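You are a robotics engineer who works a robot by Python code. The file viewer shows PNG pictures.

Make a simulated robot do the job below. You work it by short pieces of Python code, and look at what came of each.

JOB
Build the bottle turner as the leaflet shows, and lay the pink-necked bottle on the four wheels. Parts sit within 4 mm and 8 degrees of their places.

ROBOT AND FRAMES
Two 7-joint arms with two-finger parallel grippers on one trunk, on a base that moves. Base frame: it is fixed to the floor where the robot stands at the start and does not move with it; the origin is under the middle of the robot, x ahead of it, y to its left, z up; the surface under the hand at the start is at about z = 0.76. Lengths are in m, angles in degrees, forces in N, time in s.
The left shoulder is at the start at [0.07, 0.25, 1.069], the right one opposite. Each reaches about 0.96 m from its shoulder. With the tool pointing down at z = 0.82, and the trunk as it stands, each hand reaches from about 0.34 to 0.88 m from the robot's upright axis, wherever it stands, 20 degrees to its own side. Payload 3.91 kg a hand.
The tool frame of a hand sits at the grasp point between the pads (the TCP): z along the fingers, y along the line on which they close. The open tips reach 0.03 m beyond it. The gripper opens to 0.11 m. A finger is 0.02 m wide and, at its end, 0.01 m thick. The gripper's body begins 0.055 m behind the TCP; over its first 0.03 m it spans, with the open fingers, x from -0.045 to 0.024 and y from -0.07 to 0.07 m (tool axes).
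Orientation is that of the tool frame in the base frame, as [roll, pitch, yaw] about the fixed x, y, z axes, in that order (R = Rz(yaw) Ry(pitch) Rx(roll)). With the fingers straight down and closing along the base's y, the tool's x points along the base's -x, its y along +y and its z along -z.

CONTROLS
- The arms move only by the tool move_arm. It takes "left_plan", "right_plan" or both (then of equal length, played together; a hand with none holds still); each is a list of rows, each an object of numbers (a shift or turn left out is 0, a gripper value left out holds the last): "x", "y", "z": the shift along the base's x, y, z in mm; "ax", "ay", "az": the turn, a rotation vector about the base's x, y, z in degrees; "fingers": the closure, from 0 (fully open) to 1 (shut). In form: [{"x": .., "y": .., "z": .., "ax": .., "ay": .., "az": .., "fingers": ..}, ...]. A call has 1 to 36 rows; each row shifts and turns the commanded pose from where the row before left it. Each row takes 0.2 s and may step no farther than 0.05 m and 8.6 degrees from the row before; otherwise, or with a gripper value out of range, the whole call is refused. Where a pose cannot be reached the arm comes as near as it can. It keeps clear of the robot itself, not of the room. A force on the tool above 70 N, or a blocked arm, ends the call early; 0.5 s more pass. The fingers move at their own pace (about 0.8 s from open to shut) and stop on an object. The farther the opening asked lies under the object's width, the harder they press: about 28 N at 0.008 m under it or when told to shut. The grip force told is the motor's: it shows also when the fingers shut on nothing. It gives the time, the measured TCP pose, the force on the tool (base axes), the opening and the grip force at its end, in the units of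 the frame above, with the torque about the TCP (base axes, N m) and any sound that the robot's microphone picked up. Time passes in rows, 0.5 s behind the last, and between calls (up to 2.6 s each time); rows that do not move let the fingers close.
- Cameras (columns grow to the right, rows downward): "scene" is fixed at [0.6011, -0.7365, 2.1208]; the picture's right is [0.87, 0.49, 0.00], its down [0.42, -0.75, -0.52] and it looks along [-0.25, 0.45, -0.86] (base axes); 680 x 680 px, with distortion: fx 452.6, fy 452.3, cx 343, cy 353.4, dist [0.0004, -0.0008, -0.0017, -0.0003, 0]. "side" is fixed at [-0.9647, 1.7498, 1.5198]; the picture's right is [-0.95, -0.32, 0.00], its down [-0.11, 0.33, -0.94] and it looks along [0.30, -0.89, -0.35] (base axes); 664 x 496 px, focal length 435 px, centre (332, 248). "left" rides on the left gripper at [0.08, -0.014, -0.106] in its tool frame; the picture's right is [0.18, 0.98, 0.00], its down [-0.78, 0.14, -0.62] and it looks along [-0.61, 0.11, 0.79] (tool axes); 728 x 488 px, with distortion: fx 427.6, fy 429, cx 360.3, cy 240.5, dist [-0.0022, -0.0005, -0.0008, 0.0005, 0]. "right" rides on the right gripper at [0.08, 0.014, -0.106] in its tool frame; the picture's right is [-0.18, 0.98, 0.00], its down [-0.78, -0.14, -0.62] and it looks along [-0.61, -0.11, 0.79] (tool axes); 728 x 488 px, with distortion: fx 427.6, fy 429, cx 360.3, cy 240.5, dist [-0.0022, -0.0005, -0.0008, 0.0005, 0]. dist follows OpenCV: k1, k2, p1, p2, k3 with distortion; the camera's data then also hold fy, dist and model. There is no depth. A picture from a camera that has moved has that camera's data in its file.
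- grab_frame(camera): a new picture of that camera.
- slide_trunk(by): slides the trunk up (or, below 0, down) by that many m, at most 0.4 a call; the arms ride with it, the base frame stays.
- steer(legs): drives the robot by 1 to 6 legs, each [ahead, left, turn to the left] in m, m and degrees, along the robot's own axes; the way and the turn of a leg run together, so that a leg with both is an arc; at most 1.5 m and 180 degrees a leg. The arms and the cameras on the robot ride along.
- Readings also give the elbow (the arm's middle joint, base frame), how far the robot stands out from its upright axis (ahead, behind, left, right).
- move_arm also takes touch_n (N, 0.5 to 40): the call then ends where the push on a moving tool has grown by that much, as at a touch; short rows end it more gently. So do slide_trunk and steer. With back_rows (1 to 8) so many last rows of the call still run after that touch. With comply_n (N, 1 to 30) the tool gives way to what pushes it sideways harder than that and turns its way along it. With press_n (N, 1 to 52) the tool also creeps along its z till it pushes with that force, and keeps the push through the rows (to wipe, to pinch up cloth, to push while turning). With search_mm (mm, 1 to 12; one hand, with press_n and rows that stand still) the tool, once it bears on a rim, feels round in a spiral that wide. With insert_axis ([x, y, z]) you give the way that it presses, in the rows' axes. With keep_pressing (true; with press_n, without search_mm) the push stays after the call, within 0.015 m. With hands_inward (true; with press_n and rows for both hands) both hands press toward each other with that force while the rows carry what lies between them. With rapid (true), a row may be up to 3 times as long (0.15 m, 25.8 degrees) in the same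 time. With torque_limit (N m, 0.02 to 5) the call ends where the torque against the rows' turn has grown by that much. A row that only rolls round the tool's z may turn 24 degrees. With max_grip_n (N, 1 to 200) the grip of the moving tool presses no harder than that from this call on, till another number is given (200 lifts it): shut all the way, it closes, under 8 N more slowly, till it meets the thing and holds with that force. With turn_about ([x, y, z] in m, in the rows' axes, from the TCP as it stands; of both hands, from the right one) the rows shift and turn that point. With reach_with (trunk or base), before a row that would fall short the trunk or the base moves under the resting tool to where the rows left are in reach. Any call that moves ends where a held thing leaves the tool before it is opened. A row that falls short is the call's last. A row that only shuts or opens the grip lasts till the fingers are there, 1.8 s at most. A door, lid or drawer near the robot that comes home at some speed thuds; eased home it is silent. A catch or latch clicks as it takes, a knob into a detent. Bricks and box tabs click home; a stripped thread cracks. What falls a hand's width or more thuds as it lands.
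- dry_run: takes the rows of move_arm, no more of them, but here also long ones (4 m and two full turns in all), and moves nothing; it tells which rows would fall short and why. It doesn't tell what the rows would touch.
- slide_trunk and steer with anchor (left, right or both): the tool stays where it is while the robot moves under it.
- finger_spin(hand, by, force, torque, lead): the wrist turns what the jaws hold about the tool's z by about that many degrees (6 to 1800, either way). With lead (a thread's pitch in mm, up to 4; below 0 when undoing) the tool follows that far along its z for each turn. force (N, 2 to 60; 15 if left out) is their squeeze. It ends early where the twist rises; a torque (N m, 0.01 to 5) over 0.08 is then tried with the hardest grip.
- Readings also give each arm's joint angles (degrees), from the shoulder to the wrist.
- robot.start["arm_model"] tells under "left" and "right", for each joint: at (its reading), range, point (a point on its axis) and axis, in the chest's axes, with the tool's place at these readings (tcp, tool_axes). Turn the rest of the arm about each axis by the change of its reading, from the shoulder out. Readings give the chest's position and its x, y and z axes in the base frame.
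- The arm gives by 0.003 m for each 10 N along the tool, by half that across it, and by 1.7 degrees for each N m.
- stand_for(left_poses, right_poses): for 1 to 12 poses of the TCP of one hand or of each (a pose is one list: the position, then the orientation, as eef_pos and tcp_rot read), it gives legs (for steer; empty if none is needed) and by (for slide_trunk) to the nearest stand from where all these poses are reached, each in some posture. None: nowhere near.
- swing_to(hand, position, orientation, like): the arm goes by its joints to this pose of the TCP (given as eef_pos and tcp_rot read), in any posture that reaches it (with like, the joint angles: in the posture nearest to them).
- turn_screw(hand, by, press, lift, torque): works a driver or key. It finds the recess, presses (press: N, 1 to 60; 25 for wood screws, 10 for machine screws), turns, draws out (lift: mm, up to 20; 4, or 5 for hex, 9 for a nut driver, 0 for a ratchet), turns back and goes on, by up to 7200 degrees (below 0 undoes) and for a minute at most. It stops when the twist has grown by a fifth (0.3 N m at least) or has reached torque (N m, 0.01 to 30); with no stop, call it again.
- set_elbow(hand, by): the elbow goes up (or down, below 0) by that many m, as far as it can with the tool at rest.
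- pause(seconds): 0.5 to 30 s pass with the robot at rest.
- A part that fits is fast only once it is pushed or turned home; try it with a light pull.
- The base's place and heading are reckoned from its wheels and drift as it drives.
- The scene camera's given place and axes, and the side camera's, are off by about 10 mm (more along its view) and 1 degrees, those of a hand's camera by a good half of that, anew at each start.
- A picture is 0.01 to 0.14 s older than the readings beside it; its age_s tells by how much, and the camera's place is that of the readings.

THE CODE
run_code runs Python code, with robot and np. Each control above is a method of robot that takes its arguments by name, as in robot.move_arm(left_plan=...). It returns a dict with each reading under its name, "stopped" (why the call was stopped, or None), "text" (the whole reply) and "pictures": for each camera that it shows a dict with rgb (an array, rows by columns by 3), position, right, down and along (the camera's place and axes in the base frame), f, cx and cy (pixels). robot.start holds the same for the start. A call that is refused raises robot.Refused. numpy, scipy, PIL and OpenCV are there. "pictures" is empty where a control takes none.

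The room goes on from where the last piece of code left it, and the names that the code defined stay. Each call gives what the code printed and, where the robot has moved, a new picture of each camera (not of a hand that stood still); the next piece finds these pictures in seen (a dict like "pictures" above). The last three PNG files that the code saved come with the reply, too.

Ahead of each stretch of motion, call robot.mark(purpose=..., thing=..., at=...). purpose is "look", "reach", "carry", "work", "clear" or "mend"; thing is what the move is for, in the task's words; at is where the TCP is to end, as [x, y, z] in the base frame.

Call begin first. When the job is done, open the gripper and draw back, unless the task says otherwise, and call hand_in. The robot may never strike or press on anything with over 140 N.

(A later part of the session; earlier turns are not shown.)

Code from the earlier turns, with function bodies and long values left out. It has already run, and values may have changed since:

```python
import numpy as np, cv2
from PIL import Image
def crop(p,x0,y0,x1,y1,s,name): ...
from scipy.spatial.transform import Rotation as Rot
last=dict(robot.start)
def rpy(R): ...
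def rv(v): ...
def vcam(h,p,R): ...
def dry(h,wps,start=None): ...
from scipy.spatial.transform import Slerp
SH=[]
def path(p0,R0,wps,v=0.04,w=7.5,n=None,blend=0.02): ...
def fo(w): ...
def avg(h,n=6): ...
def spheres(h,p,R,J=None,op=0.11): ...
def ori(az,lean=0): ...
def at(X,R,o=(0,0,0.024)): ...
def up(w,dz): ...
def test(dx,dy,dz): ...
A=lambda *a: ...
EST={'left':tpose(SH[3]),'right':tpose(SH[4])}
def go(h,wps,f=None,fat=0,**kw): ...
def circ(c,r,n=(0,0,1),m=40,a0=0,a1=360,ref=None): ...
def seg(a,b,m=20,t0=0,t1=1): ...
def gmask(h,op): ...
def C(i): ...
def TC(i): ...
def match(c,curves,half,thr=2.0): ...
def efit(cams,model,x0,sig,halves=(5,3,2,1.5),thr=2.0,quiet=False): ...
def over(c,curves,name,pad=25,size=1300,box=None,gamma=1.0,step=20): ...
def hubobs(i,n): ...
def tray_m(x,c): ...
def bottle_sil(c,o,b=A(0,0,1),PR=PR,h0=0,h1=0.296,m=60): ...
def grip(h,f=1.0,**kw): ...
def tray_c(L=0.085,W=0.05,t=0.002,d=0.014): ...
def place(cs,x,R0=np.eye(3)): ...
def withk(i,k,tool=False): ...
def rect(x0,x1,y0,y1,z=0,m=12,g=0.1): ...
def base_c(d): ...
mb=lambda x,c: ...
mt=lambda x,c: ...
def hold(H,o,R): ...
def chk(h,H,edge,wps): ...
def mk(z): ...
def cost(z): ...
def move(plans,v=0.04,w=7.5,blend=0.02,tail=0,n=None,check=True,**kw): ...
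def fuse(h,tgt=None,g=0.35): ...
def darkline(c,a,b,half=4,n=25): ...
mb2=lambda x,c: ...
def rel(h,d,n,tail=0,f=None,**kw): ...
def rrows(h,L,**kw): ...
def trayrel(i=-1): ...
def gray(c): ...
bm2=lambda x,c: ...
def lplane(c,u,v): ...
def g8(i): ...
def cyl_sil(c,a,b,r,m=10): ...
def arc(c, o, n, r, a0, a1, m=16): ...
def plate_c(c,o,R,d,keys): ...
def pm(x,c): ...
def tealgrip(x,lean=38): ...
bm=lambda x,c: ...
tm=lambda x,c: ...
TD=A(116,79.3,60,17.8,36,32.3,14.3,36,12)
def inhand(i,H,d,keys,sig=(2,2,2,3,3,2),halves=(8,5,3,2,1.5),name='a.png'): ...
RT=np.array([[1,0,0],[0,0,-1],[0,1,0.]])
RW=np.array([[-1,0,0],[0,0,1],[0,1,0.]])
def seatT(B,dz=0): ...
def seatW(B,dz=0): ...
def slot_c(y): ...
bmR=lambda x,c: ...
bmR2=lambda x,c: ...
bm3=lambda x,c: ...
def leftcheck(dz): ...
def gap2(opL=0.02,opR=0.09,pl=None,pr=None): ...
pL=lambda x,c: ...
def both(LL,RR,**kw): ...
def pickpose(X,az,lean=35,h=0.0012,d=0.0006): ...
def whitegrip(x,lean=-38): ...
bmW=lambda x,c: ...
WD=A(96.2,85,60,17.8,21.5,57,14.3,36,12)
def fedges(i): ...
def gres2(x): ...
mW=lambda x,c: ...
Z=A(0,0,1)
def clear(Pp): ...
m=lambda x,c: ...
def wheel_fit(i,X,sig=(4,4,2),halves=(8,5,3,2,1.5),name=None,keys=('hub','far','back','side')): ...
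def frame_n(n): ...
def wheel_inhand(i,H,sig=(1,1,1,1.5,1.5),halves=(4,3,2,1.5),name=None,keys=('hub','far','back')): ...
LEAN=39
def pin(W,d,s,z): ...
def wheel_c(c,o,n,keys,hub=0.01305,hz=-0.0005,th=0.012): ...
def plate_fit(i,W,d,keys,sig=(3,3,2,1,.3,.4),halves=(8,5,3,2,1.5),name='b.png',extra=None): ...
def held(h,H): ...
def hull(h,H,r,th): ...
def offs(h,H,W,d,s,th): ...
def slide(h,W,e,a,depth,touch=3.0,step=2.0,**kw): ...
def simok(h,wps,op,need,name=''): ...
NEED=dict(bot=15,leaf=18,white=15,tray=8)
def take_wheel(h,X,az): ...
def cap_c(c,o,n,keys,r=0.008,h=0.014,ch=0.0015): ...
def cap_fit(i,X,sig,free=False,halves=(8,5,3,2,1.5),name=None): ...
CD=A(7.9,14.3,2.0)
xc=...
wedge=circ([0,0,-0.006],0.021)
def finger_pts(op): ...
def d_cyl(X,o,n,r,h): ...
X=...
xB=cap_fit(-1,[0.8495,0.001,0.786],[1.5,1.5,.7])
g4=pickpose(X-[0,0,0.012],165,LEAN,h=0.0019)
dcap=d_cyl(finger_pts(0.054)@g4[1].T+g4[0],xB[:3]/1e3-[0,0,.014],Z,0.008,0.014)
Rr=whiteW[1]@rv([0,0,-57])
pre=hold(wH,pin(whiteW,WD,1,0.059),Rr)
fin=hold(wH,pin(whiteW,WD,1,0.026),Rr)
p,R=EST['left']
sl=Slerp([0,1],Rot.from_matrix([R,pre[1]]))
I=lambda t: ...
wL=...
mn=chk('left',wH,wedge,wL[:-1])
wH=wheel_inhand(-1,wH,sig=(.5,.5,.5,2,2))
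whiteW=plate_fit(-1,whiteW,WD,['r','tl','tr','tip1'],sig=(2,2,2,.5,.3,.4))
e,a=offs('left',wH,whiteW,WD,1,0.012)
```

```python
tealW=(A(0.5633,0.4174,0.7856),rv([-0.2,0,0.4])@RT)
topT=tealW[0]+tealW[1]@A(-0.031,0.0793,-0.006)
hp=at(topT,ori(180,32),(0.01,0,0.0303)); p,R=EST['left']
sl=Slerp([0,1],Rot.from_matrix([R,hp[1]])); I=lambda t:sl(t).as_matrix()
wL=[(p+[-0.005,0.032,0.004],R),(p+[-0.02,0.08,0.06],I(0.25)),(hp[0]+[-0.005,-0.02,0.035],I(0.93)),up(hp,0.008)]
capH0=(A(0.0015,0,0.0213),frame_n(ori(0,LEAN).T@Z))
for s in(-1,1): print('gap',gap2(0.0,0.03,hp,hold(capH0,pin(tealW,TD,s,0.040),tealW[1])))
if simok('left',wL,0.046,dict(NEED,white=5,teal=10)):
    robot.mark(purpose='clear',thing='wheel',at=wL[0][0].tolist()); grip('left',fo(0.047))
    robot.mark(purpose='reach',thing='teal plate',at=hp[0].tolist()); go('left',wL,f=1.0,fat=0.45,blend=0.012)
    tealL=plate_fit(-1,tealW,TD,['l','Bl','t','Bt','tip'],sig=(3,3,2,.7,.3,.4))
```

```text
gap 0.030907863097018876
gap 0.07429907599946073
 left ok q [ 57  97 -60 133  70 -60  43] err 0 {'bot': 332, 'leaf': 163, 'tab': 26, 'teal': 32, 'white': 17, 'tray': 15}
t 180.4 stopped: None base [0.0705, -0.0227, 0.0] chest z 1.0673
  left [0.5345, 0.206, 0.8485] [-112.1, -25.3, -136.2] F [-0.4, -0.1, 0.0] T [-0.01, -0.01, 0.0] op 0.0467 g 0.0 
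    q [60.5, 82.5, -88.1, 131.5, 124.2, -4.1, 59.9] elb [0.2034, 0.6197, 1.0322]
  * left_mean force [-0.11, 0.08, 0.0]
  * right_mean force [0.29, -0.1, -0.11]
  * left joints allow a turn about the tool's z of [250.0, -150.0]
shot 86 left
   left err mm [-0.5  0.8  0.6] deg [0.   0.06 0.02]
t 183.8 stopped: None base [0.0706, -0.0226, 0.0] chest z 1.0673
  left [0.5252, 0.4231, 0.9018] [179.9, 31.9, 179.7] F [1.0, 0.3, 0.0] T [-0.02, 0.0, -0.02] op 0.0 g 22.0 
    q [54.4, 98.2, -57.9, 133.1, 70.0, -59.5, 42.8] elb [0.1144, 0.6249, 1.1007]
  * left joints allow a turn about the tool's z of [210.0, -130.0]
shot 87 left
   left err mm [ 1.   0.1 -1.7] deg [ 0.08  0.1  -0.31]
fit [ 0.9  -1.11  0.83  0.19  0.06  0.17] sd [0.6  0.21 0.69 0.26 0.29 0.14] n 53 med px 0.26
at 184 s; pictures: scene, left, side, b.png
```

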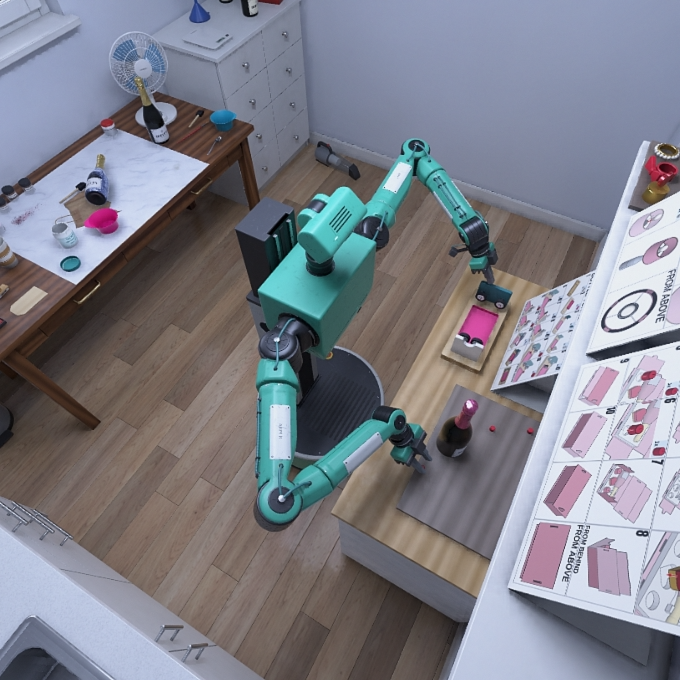

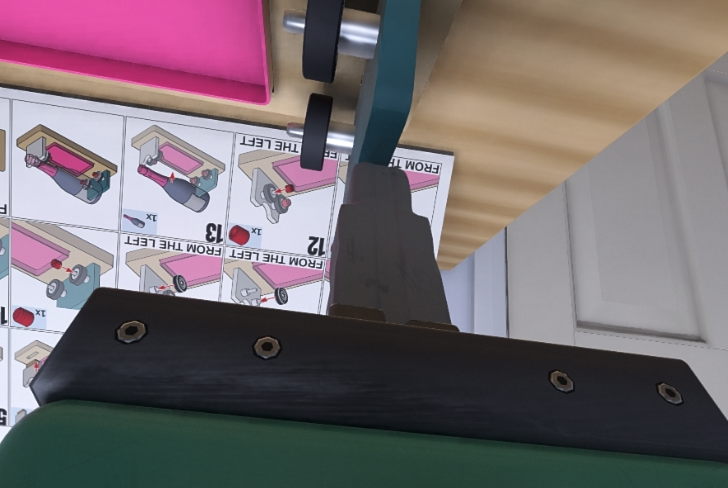

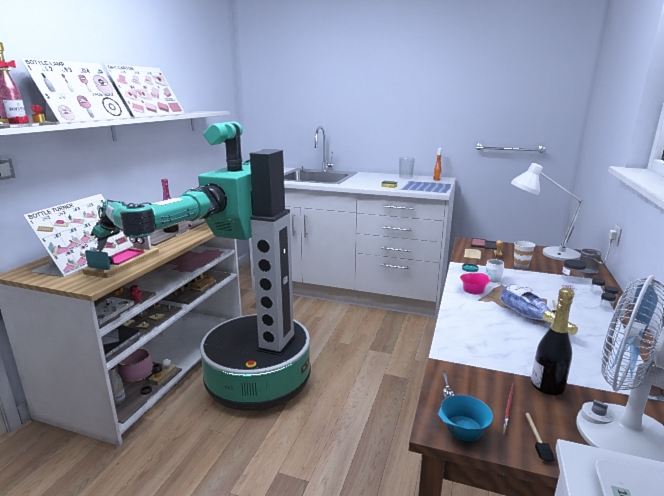

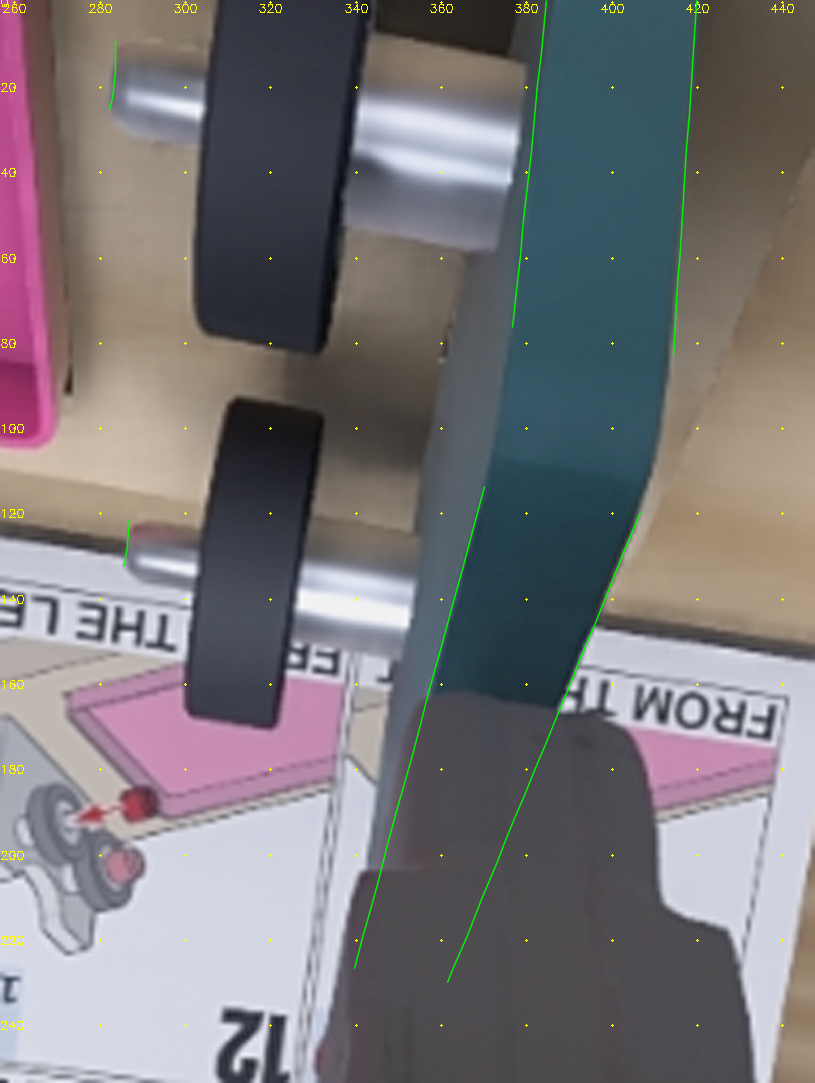

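```python
import inspect
np.set_printoptions(suppress=True,precision=4)
for n in ['tealW','tealL','whiteW','TD','WD','CD','capH0','gc1','xc','hp','NEED','BOT','PH','PR','RT','RW']:
    print(n,globals().get(n))
print(EST)
print({k:v for k,v in last.items() if k not in('pictures','text')})
Image.fromarray(avg('left',3)['rgb']).save('a.png');Image.fromarray(avg('right',3)['rgb']).save('b.png');crop(avg('scene',4),330,80,660,400,3,'c.png')
```

```text
tealW (array([0.5633, 0.4174, 0.7856]), array([[ 1.    , -0.    ,  0.007 ],
       [ 0.007 ,  0.0035, -1.    ],
       [-0.    ,  1.    ,  0.0035]]))
tealL (array([0.5642, 0.4163, 0.7864]), array([[ 0.9999,  0.001 ,  0.01  ],
       [ 0.01  ,  0.0001, -1.    ],
       [-0.001 ,  1.    ,  0.0001]]))
whiteW (array([0.5666, 0.1596, 0.7857]), array([[-1.    , -0.0019, -0.0053],
       [-0.0053,  0.0026,  1.    ],
       [-0.0018,  1.    , -0.0026]]))
TD [116.   79.3  60.   17.8  36.   32.3  14.3  36.   12. ]
WD [96.2 85.  60.  17.8 21.5 57.  14.3 36.  12. ]
CD [ 7.9 14.3  2. ]
capH0 (array([0.0015, 0.    , 0.0213]), array([[ 0.    ,  0.7771, -0.6293],
       [ 1.    ,  0.    ,  0.    ],
       [ 0.    , -0.6293, -0.7771]]))
gc1 (array([ 0.5918, -0.2716,  0.8027]), array([[-0.7767,  0.0349,  0.6289],
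       [ 0.0271,  0.9994, -0.022 ],
       [-0.6293,  0.    , -0.7771]]))
xc [ 604.6577 -271.9927  785.3418    7.8985   14.3004    1.9998]
hp (array([0.5247, 0.4235, 0.8959]), array([[-0.848 ,  0.    ,  0.5299],
       [ 0.    ,  1.    , -0.    ],
       [-0.5299,  0.    , -0.848 ]]))
NEED {'bot': 15, 'leaf': 18, 'white': 15, 'tray': 8}
BOT [ 0.6475 -0.16    0.771 ]
PH [0.    0.004 0.01  0.06  0.1   0.12  0.135 0.15  0.17  0.185 0.21  0.24  0.27  0.28  0.296]
PR [0.036 0.041 0.043 0.043 0.043 0.042 0.039 0.034 0.026 0.021 0.017 0.015 0.015 0.017 0.017]
RT [[ 1.  0.  0.]
 [ 0.  0. -1.]
 [ 0.  1.  0.]]
RW [[-1.  0.  0.]
 [ 0.  0.  1.]
 [ 0.  1.  0.]]
{'left': (array([0.525 , 0.4235, 0.9033]), array([[-0.8484,  0.0019,  0.5294],
       [ 0.0019,  1.    , -0.0006],
       [-0.5294,  0.0005, -0.8484]])), 'right': (array([ 0.5922, -0.2719,  0.8382]), array([[-0.777 ,  0.0339,  0.6285],
       [ 0.0264,  0.9994, -0.0213],
       [-0.6289,  0.    , -0.7775]]))}
{'stopped': None, 'clock': 183.8, 'left_eef_pos': [0.5252, 0.4231, 0.9018], 'left_tcp_rot': [179.9, 31.9, 179.7], 'left_ft_force': [1.0, 0.3, 0.0], 'left_torque': [-0.02, 0.0, -0.02], 'left_opening': 0.0, 'left_grip_force': 22.0, 'left_joint angles': [54.4, 98.2, -57.9, 133.1, 70.0, -59.5, 42.8], 'left_elbow': [0.1144, 0.6249, 1.1007], 'right_eef_pos': [0.5933, -0.2725, 0.8389], 'right_tcp_rot': [179.9, 38.9, 178.2], 'right_ft_force': [0.9, -0.7, 0.2], 'right_torque': [0.0, 0.01, 0.05], 'right_opening': 0.0319, 'right_grip_force': 0.1, 'right_joint angles': [91.9, 60.0, -107.7, 133.6, -140.6, 71.9, -92.8], 'right_elbow': [0.3567, -0.6095, 1.0679], 'trunk travel left (down, up)': [-0.503, 0.437], 'robot x, y, heading': [0.0706, -0.0226, 0.0], 'stands out': [0.551, 0.29, 0.725, 0.66], 'chest position': [0.0716, -0.024, 1.0673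], 'chest axes': [[1.0, 0.0, -0.0025], [0.0, 1.0, -0.0006], [0.0025, 0.0006, 1.0]], 'arm_model': {'left': {'at': [97.07, 26.3, -61.07, 116.49, 111.48, -115.05, 96.63], 'range': [[-66.0, 170.0], [-23.0, 147.0], [-147.0, 147.0], [2.0, 144.0], [-164.0, 164.0], [-115.0, 115.0], [-172.0, 172.0]], 'point': [[0.0662, 0.1754, 0.0004], [0.0662, 0.251, 0.0003], [0.1729, 0.3042, 0.0139], [0.4283, 0.4126, 0.0562], [0.4344, 0.307, 0.1131], [0.4075, 0.0807, 0.2197], [0.4078, 0.0807, 0.1647]], 'axis': [[0.0, -1.0, 0.001], [-0.1267, 0.001, 0.9919], [-0.8893, -0.4431, -0.1132], [0.3234, -0.4344, -0.8406], [0.1073, 0.8995, -0.4236], [-0.9933, 0.1155, -0.0062], [-0.0062, 0.0009, 1.0]], 'slides': [False, False, False, False, False, False, False], 'tcp': [0.4086, 0.0806, 0.0297], 'tool_axes': [[-1.0, 0.0001, -0.0062], [0.0001, 1.0, -0.0009], [0.0062, -0.0009, -1.0]]}, 'right': {'at': [82.69, 62.33, -57.02, 115.78, -81.21, 115.18, -125.59], 'range': [[-66.0, 170.0], [-23.0, 147.0], [-147.0, 147.0], [2.0, 144.0], [-164.0, 164.0], [-115.0, 115.0], [-172.0, 172.0]], 'point': [[0.0662, -0.1734, 0.0007], [0.0662, -0.249, 0.0008], [0.1215, -0.3553, -0.006], [0.2666, -0.5954, -0.0129], [0.3439, -0.5208, 0.0407], [0.4758, -0.3355, 0.1483], [0.4761, -0.3356, 0.0933]], 'axis': [[0.0, -1.0, 0.001], [-0.1237, -0.001, -0.9923], [0.4609, -0.8857, -0.0566], [-0.3746, -0.2519, 0.8923], [0.524, 0.7364, 0.4279], [-0.8132, 0.582, -0.0058], [0.0063, -0.0012, -1.0]], 'slides': [False, False, False, False, False, False, False], 'tcp': [0.477, -0.3357, -0.0417], 'tool_axes': [[-1.0, 0.0001, -0.0063], [0.0001, 1.0, -0.0012], [0.0063, -0.0012, -1.0]]}}, "left joints allow a turn about the tool's z of": [210.0, -130.0], 'left_mean force': [-0.11, 0.08, 0.0], 'right_mean force': [0.29, -0.1, -0.11], 'left hand out of reach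, approached as far as the arm can': 'row 4 (row 4: the arm is stretched; short by 0.024 m and 4.0 degrees)', 'stopped in row 6 (left hand)': "the force on the tool changed by as much as was asked; the commanded pose now lies on the row's line, as far along as the tool got", 'stopped in row 5 (left hand)': "the force on the tool changed by as much as was asked; the commanded pose now lies on the row's line, as far along as the tool got", 'stopped in row 9 (left hand)': "the force on the tool changed by as much as was asked; the commanded pose now lies on the row's line, as far along as the tool got", "right joints allow a turn about the tool's z of": [320.0, -100.0], 'the left tool went since the first touch': [0.0008, -0.0001, -0.0182], 'stopped in row 2 (left hand)': 'it sank and bears again, or is held from two sides; the commanded pose is now the measured one', 'stopped in row 16 (right hand)': "the force on the tool changed by as much as was asked; the commanded pose now lies on the row's line, as far along as the tool got"}
at 184 s; pictures: a.png, b.png, c.png
```

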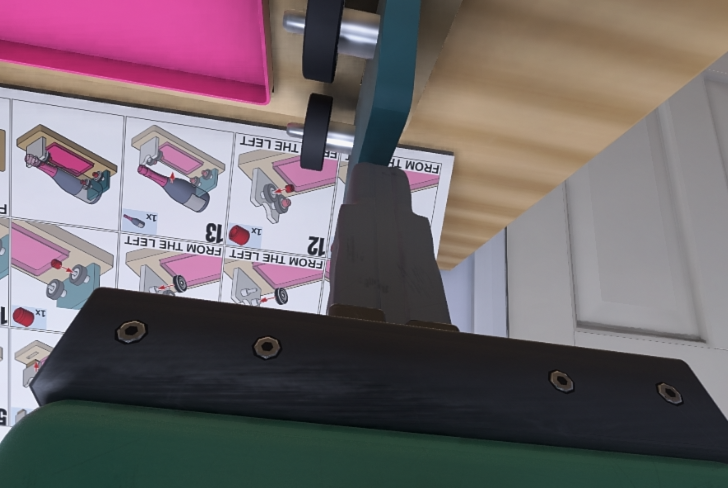

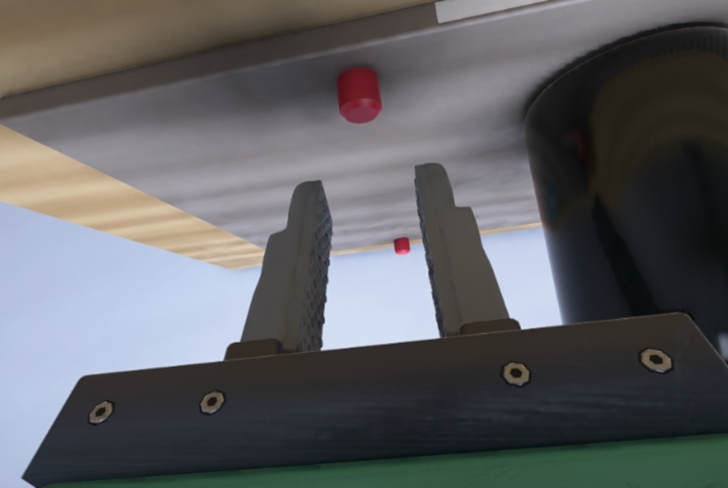

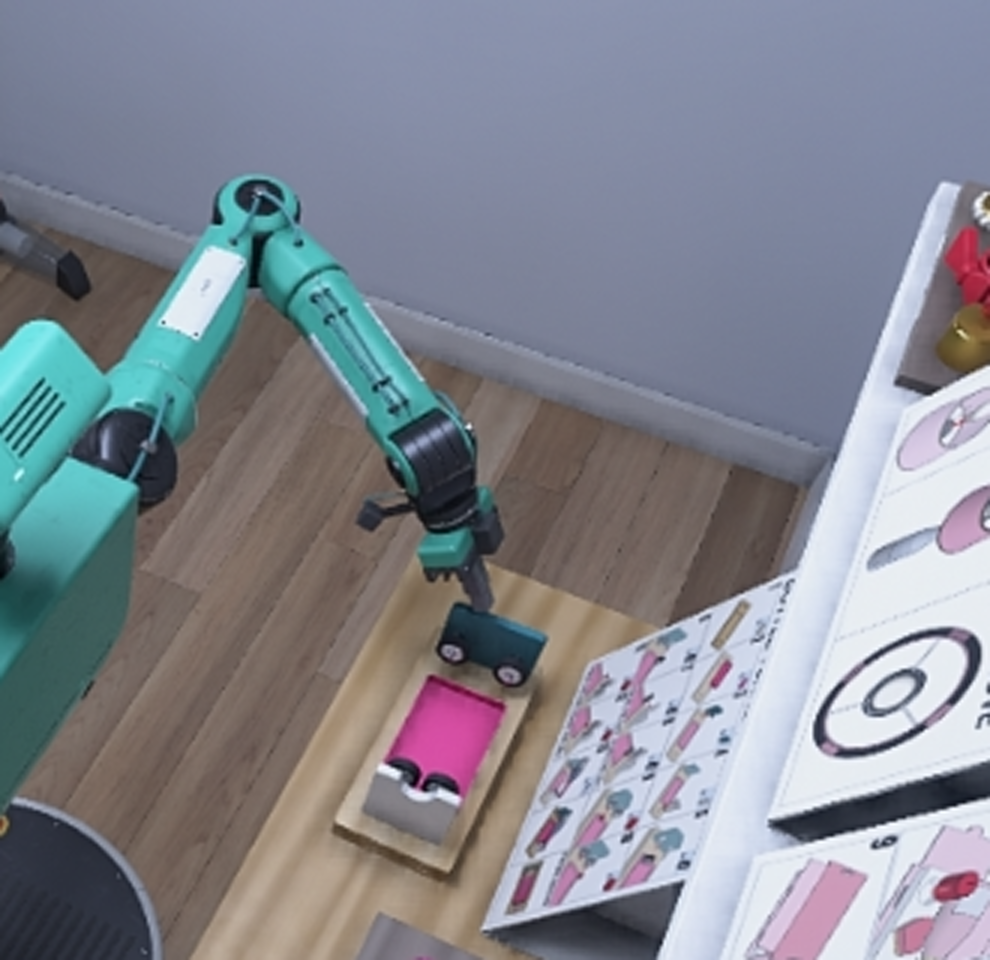

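```python
print([(i,SH[i]['h'],np.round(SH[i]['p'],4)) for i in range(82,len(SH))])
iR=[i for i in range(len(SH)) if SH[i]['h']=='right'][-1]
SH[iR]['fit']=EST['right']
x=cap_fit(iR,xc[:3]/1e3,[3,3,1.0],name='a.png')
x2=cap_fit(iR,xc[:3]/1e3,[3,3,0.01])
x3=cap_fit(iR,xc[:3]/1e3,[5,5,5])
```

```text
[(82, 'left', array([ 0.8537, -0.0445,  0.8032])), (83, 'left', array([ 0.8532, -0.0439,  0.8039])), (84, 'left', array([0.5341, 0.2359, 0.8486])), (85, 'left', array([0.5345, 0.2061, 0.8483])), (86, 'left', array([0.5345, 0.206 , 0.8485])), (87, 'left', array([0.5252, 0.4231, 0.9018]))]
fit [ 604.81 -272.01  785.25    7.9    14.3     2.  ] sd [0.52 0.08 0.33 0.01 0.01 0.01] n 64 med px 0.13
fit [ 604.66 -271.99  785.34    7.9    14.3     2.  ] sd [0.09 0.05 0.01 0.01 0.01 0.01] n 64 med px 0.12
fit [ 604.83 -272.01  785.23    7.9    14.3     2.  ] sd [0.56 0.08 0.35 0.01 0.01 0.01] n 64 med px 0.13
at 184 s; pictures: a.png
```

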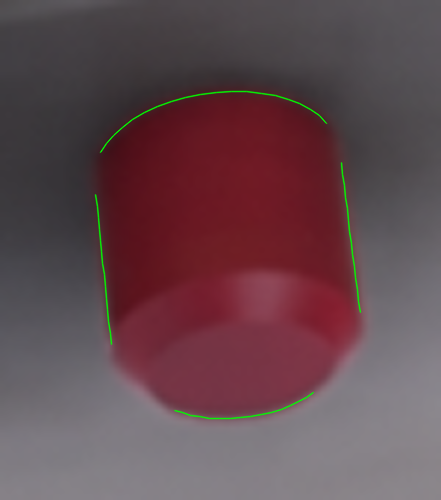

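```python
fuse('right',EST['right'])
x=cap_fit(len(SH)-1,xc[:3]/1e3,[3,3,1.0])
Xb=A(x[0],x[1],x[2]-CD[1])/1e3
gc1=pickpose(Xb,178,LEAN,0.003); print(gc1[0],gc1[0]-EST['right'][0])
assert np.linalg.norm(x[:3]-xc[:3])<2
robot.mark(purpose='reach',thing='cap',at=[float(v) for v in gc1[0]])
r=go('right',[gc1],v=0.015)
i0=len(SH)-1
y=cap_fit(i0,x[:3]/1e3,[2,2,1.0],name='a.png')
p,R=EST['right']; print('cap top in tool',R.T@(y[:3]/1e3-p)*1e3,'nominal',capH0[0]*1e3)
if not r['bad'] and np.linalg.norm(R.T@(y[:3]/1e3-p)-capH0[0])<0.003:
    r=grip('right')
```

```text
shot 88 right
   right err mm [ 0.6 -0.1  0.7] deg [0.04 0.08 0.23]
fit [ 605.07 -272.27  785.93    7.9    14.3     2.  ] sd [0.53 0.08 0.33 0.01 0.01 0.01] n 64 med px 0.12
[ 0.5931 -0.2718  0.804 ] [ 0.0007  0.0001 -0.0344]
t 184.9 stopped: None base [0.0705, -0.0227, 0.0] chest z 1.0673
  right [0.5917, -0.2723, 0.803] [179.9, 38.9, 178.2] F [-0.1, -1.3, 0.0] T [-0.01, -0.01, 0.02] op 0.0319 g 0.1 
    q [87.6, 59.2, -109.2, 131.9, -146.1, 70.2, -90.7] elb [0.3635, -0.6076, 1.0532]
  * right joints allow a turn about the tool's z of [310.0, -100.0]
shot 89 right
   right err mm [-1.  -1.  -0.7] deg [0.04 0.13 0.24]
fit [ 605.99 -271.9   786.47    7.9    14.3     2.  ] sd [0.58 0.08 0.22 0.01 0.01 0.01] n 64 med px 0.13
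cap top in tool [ 0.5365  0.7383 21.7859] nominal [ 1.5  0.  21.3]
t 185.5 stopped: None base [0.0705, -0.0227, 0.0] chest z 1.0673
  right [0.5935, -0.2717, 0.8036] [-180.0, 38.7, 177.7] F [0.3, 0.1, -0.3] T [0.02, -0.02, 0.01] op 0.0148 g 28.1 
    q [87.6, 58.9, -109.1, 131.8, -146.0, 70.7, -90.2] elb [0.3651, -0.6057, 1.0523]
  * left_mean force [0.45, -0.13, -0.28]
  * right_mean force [-0.12, 0.2, -0.34]
  * right joints allow a turn about the tool's z of [310.0, -100.0]
shot 90 right
   right err mm [0.8 0.5 0.1] deg [-0.05  0.2  -0.31]
at 186 s; pictures: scene, right, side, a.png
```

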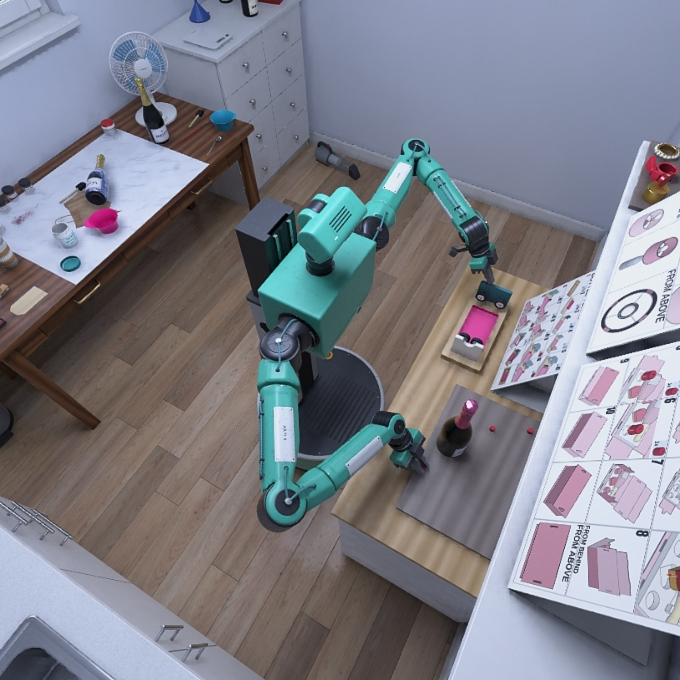

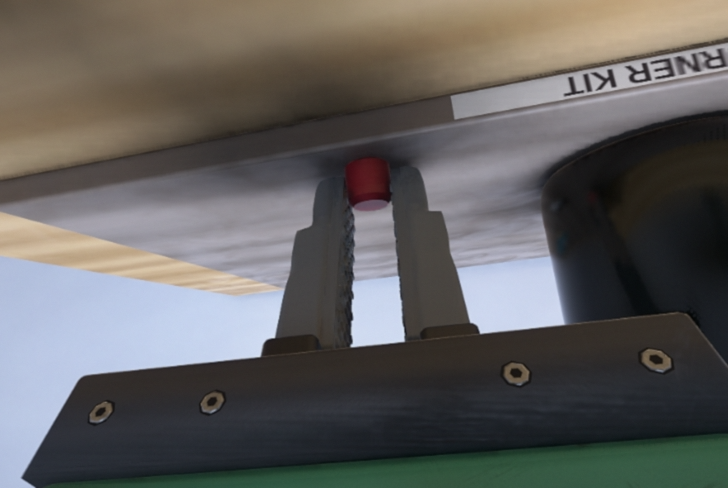

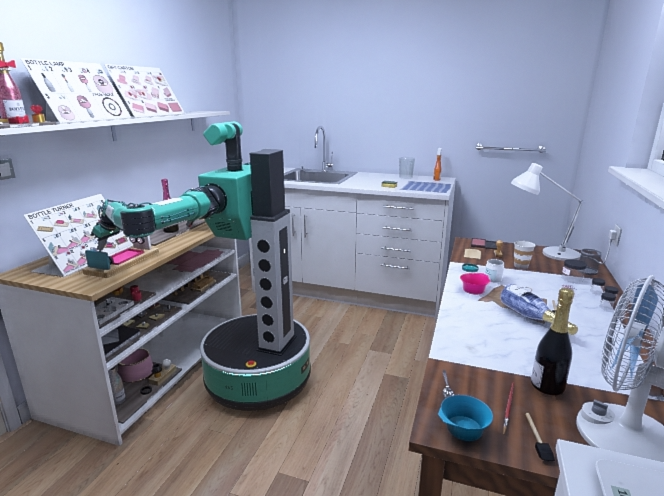

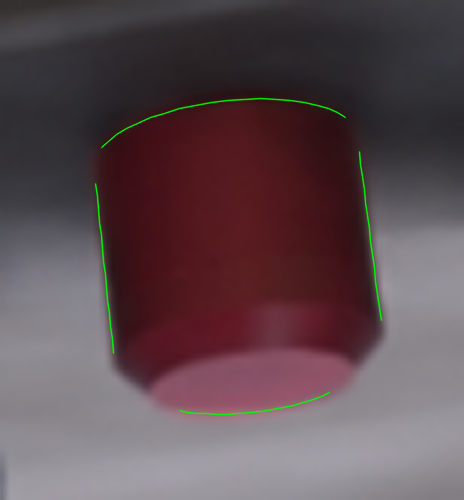

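```python
def cap_two(i,j,dp):
    """cap top in the tool of shot j; shot i was taken dp (world, commanded) before it"""
    p,R=SH[j]['fit']; ci=vcam(SH[i]['h'],p-dp,R); cj=vcam(SH[j]['h'],p,R)
    for c,k in((ci,i),(cj,j)): c['rgb']=SH[k]['pic']['rgb']; c['mask']=gmask(SH[k]['h'],SH[k]['op'])
    m=lambda x,c:cap_c(c,x[:3]/1e3,Z,['side','far','back'],*(x[3:]/1e3))
    x=efit([ci,cj],m,np.r_[(p+R@capH0[0])*1e3,CD],[4,4,4,.5,.5,.01],halves=(8,5,3,2,1.5),thr=3)
    o=R.T@(x[:3]/1e3-p); print('in tool',o*1e3); return o
def cap_inhand(i,H,sig=(1,1,1,1.5,1.5),halves=(4,3,2,1.5),name=None,keys=('far','back')):
    c=TC(i); nn=lambda x:H[1]@rv([x[3],x[4],0])@Z; m=lambda x,c:cap_c(c,H[0]+H[1]@x[:3]/1e3,nn(x),keys,*(CD/1e3))
    x=efit([c],m,np.zeros(5),sig,halves=halves,thr=1.5)
    if name: over(c,m(x,c),name,size=700,pad=30,gamma=0.6,step=0)
    return (H[0]+H[1]@x[:3]/1e3,frame_n(nn(x)))
o=cap_two(88,89,A(0.0007,0.0001,-0.0344))
H=cap_inhand(90,(A(o[0],0,o[2]),capH0[1]),sig=(1,.3,1,.5,.5),name='a.png'); print(H)
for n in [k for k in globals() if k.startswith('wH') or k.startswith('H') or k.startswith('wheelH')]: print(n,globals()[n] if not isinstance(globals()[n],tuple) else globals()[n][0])
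```

```text
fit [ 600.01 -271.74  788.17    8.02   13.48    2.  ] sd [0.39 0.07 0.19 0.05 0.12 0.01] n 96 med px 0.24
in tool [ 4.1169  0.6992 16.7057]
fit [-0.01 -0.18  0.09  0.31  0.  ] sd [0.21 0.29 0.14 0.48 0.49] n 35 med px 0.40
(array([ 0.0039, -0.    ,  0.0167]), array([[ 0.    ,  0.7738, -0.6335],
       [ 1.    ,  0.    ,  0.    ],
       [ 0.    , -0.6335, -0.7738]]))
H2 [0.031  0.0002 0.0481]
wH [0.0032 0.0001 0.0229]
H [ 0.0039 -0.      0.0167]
at 186 s; pictures: a.png
```

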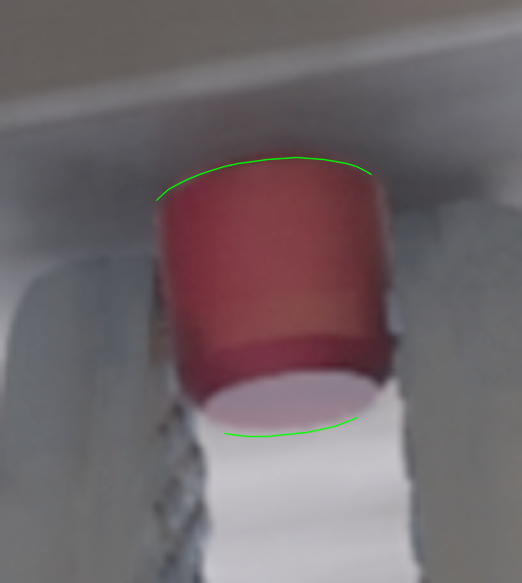

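```python
H=cap_inhand(90,(A(0.0007,0,0.0216),capH0[1]),sig=(.3,.5,1,.3,.3),name='a.png'); print(H)
def cap_pose(H,W,d,s,gap):
    """tool pose with the cap's mouth gap (m) before the pin tip"""
    return hold(H,pin(W,d,s,0.036+gap+CD[1]/1e3),W[1])
print(held('right',H))
pre=cap_pose(H,tealW,TD,-1,0.006); print(pre[0],rpy(pre[1]),rpy(ori(90,-51)))
p,R=EST['right']
wps=[(p+A(-0.004,0,0.035),R),(A(0.50,-0.22,0.885),ori(145,18)),(A(0.455,0.08,0.93),ori(100,-30)),(pre[0]+A(-0.012,-0.03,0.045),pre[1]),pre]
simok('right',wps,0.015,NEED); print(dry('right',wps)['text'][:200])
print(min(gap2(0,0.015,None,w) for w in path(*EST['right'],wps)))
```

```text
fit [-0.05  0.55 -0.22 -0.11  0.01] sd [0.17 0.43 0.17 0.29 0.3 ] n 36 med px 0.23
(array([ 0.0013, -0.    ,  0.0214]), array([[ 0.0001,  0.7783, -0.6279],
       [ 1.    ,  0.    ,  0.0002],
       [ 0.0001, -0.6279, -0.7783]]))
(array([ 0.6054, -0.2725,  0.7863]), array([[ 0.0353, -0.9994,  0.0001],
       [ 0.9994,  0.0353,  0.0002],
       [-0.0002,  0.0001,  1.    ]]))
[0.5279 0.3435 0.8306] [-179.9989  -50.9072   90.3897] [180. -51.  90.]
 right ok q [  69  -12  -86   78 -109   43   -3] err 0 {'bot': 47, 'leaf': 129, 'tab': 16, 'teal': 25, 'white': 30, 'tray': 21}
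every row is in reach
0.04246152021237569
at 186 s; pictures: scene, side, a.png
```

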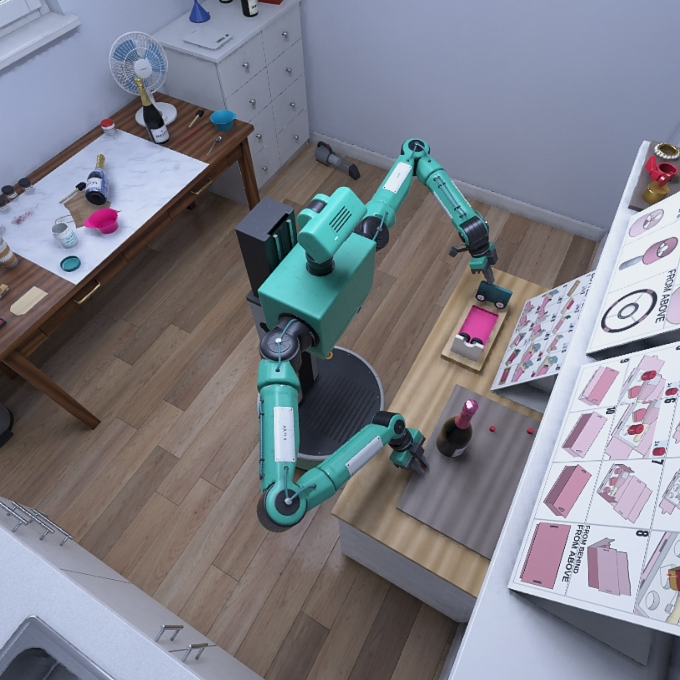

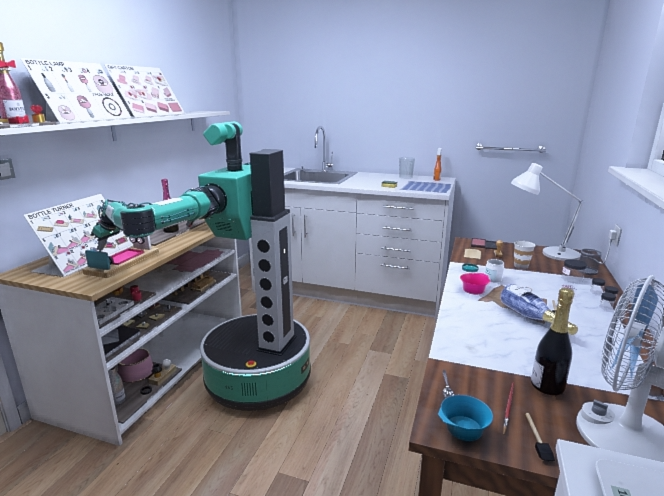

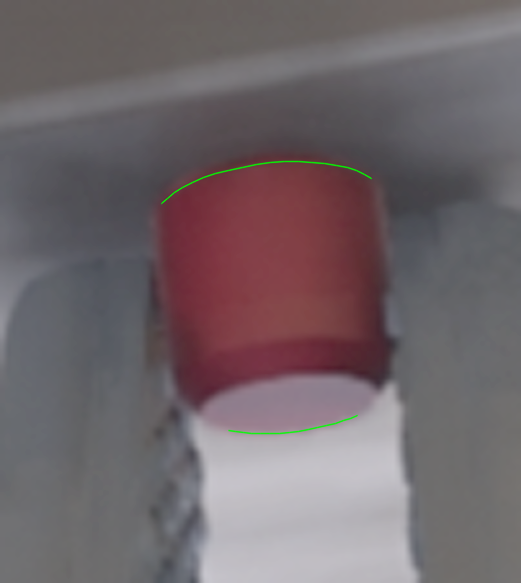

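```python
robot.mark(purpose='carry',thing='cap',at=[float(v) for v in pre[0]])
r=go('right',wps,blend=0.03)
assert not r['bad']
robot.mark(purpose='work',thing='teal plate',at=[float(v) for v in hp[0]])
r=rrows('left',[(0,0,-2.5),(0,0,-2.5)]+[(0,0,0)]*4,press_n=25,insert_axis=[0,0,-1],keep_pressing=True)
print(r['text'])
iL=len(SH)-1
fuse('right',EST['right']); iR=len(SH)-1
```

```text
t 190.9 stopped: None base [0.0705, -0.0227, 0.0] chest z 1.0669
  right [0.5268, 0.3426, 0.8316] [-180.0, -50.6, 90.3] F [0.4, 0.5, 0.1] T [0.01, 0.01, -0.01] op 0.0148 g 27.7 
    q [69.0, -11.7, -85.3, 79.3, -110.8, 44.0, -1.7] elb [0.5017, -0.1738, 0.9303]
  * right joints allow a turn about the tool's z of [140.0, -170.0]
shot 91 right
   right err mm [-1.1 -0.4  0.4] deg [-0.3  -0.03 -0.03]
t 192.3 stopped: None base [0.0706, -0.0226, 0.0] chest z 1.0674
  left [0.5244, 0.4232, 0.8957] [179.6, 32.9, 179.7] F [-1.0, 3.6, 25.7] T [0.09, -0.22, -0.01] op 0.0 g 21.4 
    q [54.5, 98.4, -59.6, 133.4, 67.4, -57.8, 44.1] elb [0.1123, 0.627, 1.0995]
  * left_mean force [0.16, 2.69, 26.12]
  * left_still pressing with 25
  * right_mean force [0.12, 0.49, -0.08]
  * left joints allow a turn about the tool's z of [220.0, -130.0]
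shot 92 left
clock: 192.3
left_eef_pos: [0.5244, 0.4232, 0.8957]
left_tcp_rot: [179.6, 32.9, 179.7]
left_ft_force: [-1.0, 3.6, 25.7]
left_mean force: [0.16, 2.69, 26.12]
left_still pressing with: 25
left_torque: [0.09, -0.22, -0.01]
left_opening: 0.0
left_grip_force: 21.4
left_joint angles: [54.5, 98.4, -59.6, 133.4, 67.4, -57.8, 44.1]
left_elbow: [0.1123, 0.627, 1.0995]
right_eef_pos: [0.5277, 0.3435, 0.8315]
right_tcp_rot: [-180.0, -50.7, 90.4]
right_ft_force: [-0.2, -0.3, 0.5]
right_mean force: [0.12, 0.49, -0.08]
right_torque: [0.0, -0.01, 0.01]
right_opening: 0.0148
right_grip_force: 28.0
right_joint angles: [68.9, -11.8, -85.3, 79.0, -110.6, 43.9, -2.0]
right_elbow: [0.5017, -0.1738, 0.9303]
left joints allow a turn about the tool's z of: [220.0, -130.0]
trunk travel left (down, up): [-0.503, 0.437]
robot x, y, heading: [0.0706, -0.0226, 0.0]
stands out: [0.517, 0.29, 0.725, 0.319]
chest position: [0.071, -0.0237, 1.0674]
chest axes: [[1.0, 0.0, -0.0011], [0.0, 1.0, -0.0012], [0.0011, 0.0012, 1.0]]
shot 93 right
   right err mm [-0.8 -0.4 -0.3] deg [-0.12  0.03  0.02]
at 192 s; pictures: scene, right, left, side
```

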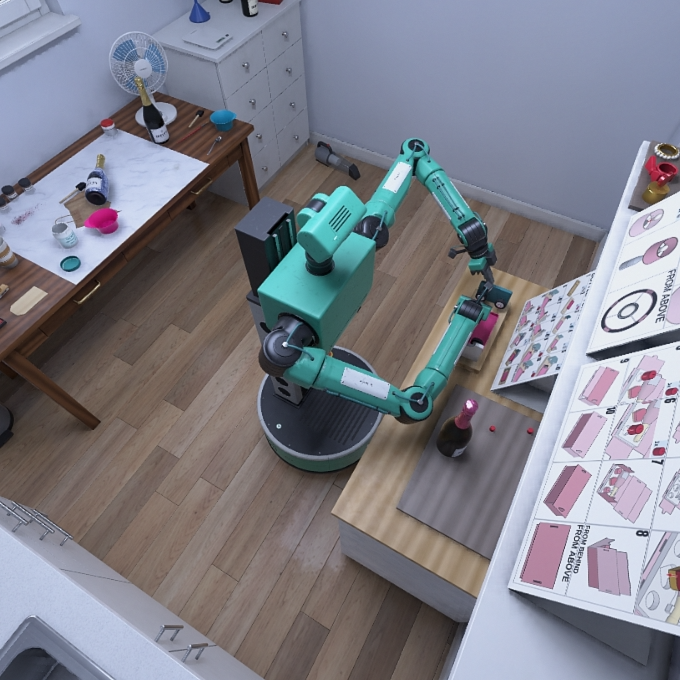

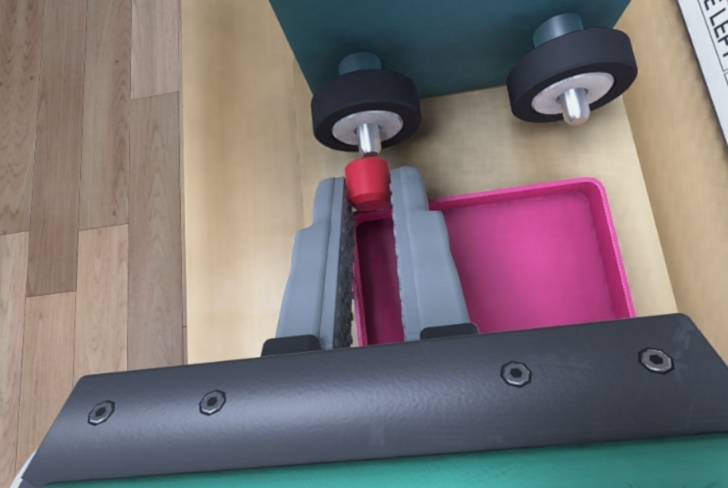

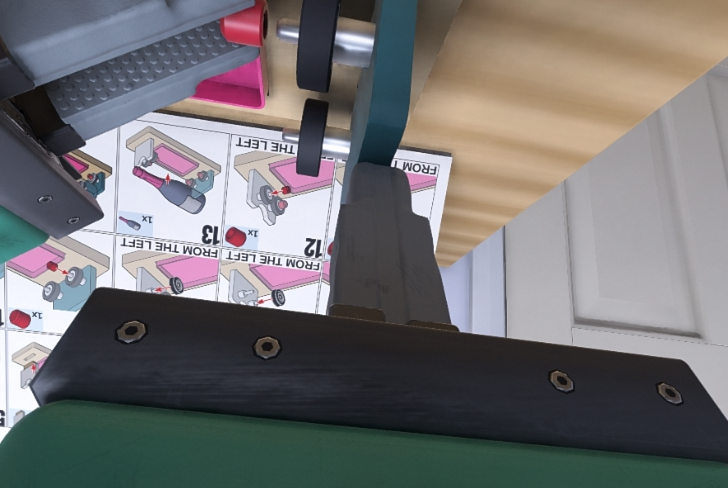

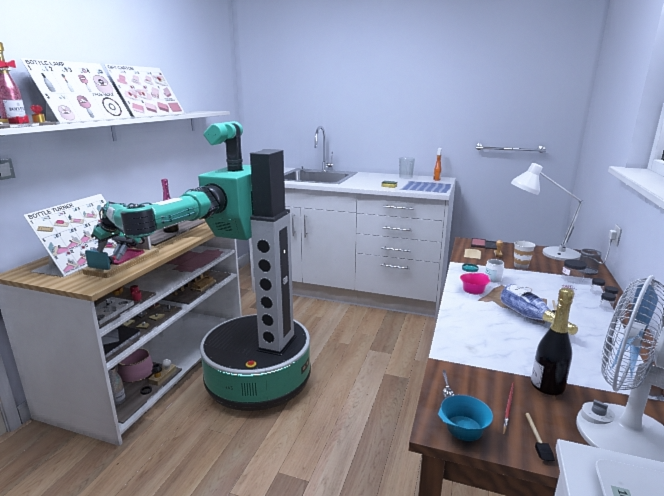

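```python
crop(SH[iL]['pic'],200,0,400,110,6,'a.png'); crop(SH[iR]['pic'],300,90,440,230,7,'b.png')
```

```text
at 192 s; pictures: a.png, b.png
```

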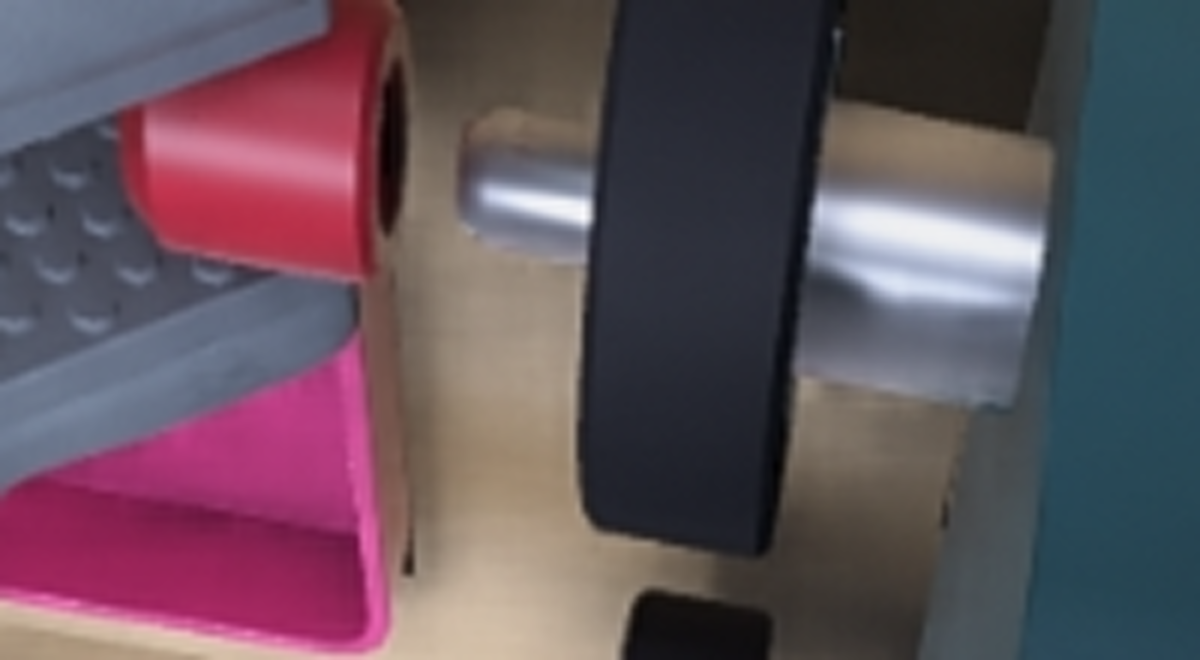

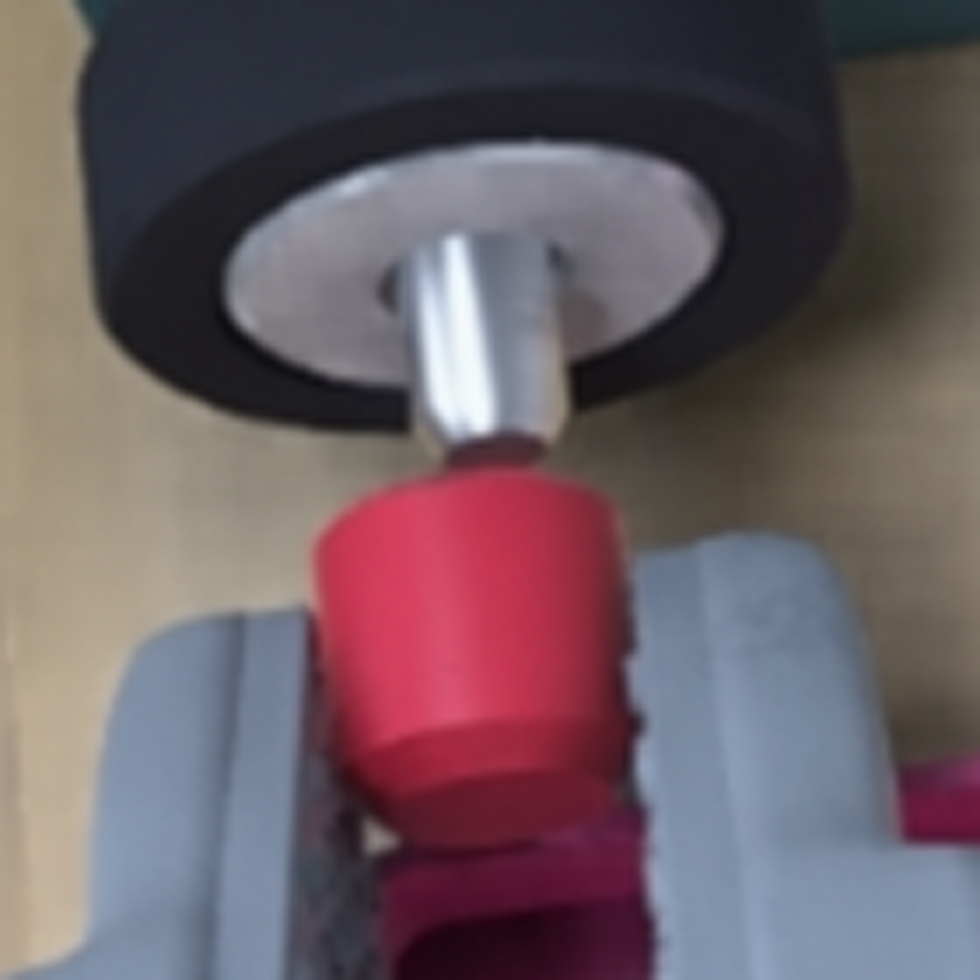

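```python
def axle_c(c,tip,n,keys):
    q=lambda z:tip+n*(z-36)/1e3; out=[]
    if 'pin' in keys: out+=cyl_sil(c,q(29),q(33),0.004,8)
    if 'boss' in keys: out+=cyl_sil(c,q(2),q(12),0.008,8)
    if 'tyre' in keys: out+=cyl_sil(c,q(16),q(24.5),0.020,8)
    if 'hub' in keys: out.append(arc(c,q(26.3),n,HUBR,-125,125,24))
    if 'rim' in keys: out.append(arc(c,q(26.3),n,0.0195,-60,60,14))
    return out
def capm_c(c,m,n,keys):
    out=[]
    if 'hole' in keys: out.append(circ(m,0.0048,n,20))
    if 'back' in keys: out.append(arc(c,m,n,CD[0]/1e3,-65,65,20))
    if 'far' in keys: out.append(arc(c,m+n*CD[1]/1e3,n,0.0059,120,240,14))
    s=cyl_sil(c,m+n*0.001,m+n*0.011,CD[0]/1e3,10)
    if 's0' in keys: out.append(s[0])
    if 's1' in keys: out.append(s[1])
    return out
HUBR=0.013
def cap_off(views,W,d,s,e0,nc,names=('a.png','b.png'),halves=(6,4,3,2,1.5),sig=3):
    """views: (shot, axle keys, cap keys); returns mouth - pin tip in the plate frame, mm"""
    cs=[]
    for j,(i,ka,kc) in enumerate(views): c=C(i); c['j']=j; c['ka']=ka; c['kc']=kc; cs.append(c)
    def m(x,c):
        t=pin(W,d,s,0.036)+W[1]@x[3+3*c['j']:6+3*c['j']]/1e3; n=rv([x[-2],0,x[-1]])@W[1][:,2]
        return axle_c(c,t,n,c['ka'])+capm_c(c,t+W[1]@x[:3]/1e3,nc,c['kc'])
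    x=efit(cs,m,np.r_[e0,np.zeros(3*len(cs)+2)],np.r_[[sig]*3,[1.5]*(3*len(cs)),.4,.4],halves=halves,thr=1.5)
    for c,nm in zip(cs,names): over(c,m(x,c),nm,size=1000,pad=20,step=0)
    return x
e,a=offs('right',H,tealW,TD,-1,CD[1]/1e3)
x=cap_off([(iR,['pin','hub','tyre'],['back','far']),(iL,['pin','boss','tyre','rim'],['hole','s0','s1'])],tealW,TD,-1,e,held('right',H)[1][:,2])
```

```text
lead face - pin tip (across, up, out) mm [-0.66 -0.05  6.28] turn needed [0.14 0.   0.  ]
fit [-0.51 -0.19  4.7   1.18 -0.89  0.7   2.   -0.33  1.97  0.32  0.15] sd [0.31 0.29 0.13 0.08 0.45 0.26 0.71 0.69 0.16 0.27 0.25] n 147 med px 0.21
at 192 s; pictures: a.png, b.png
```

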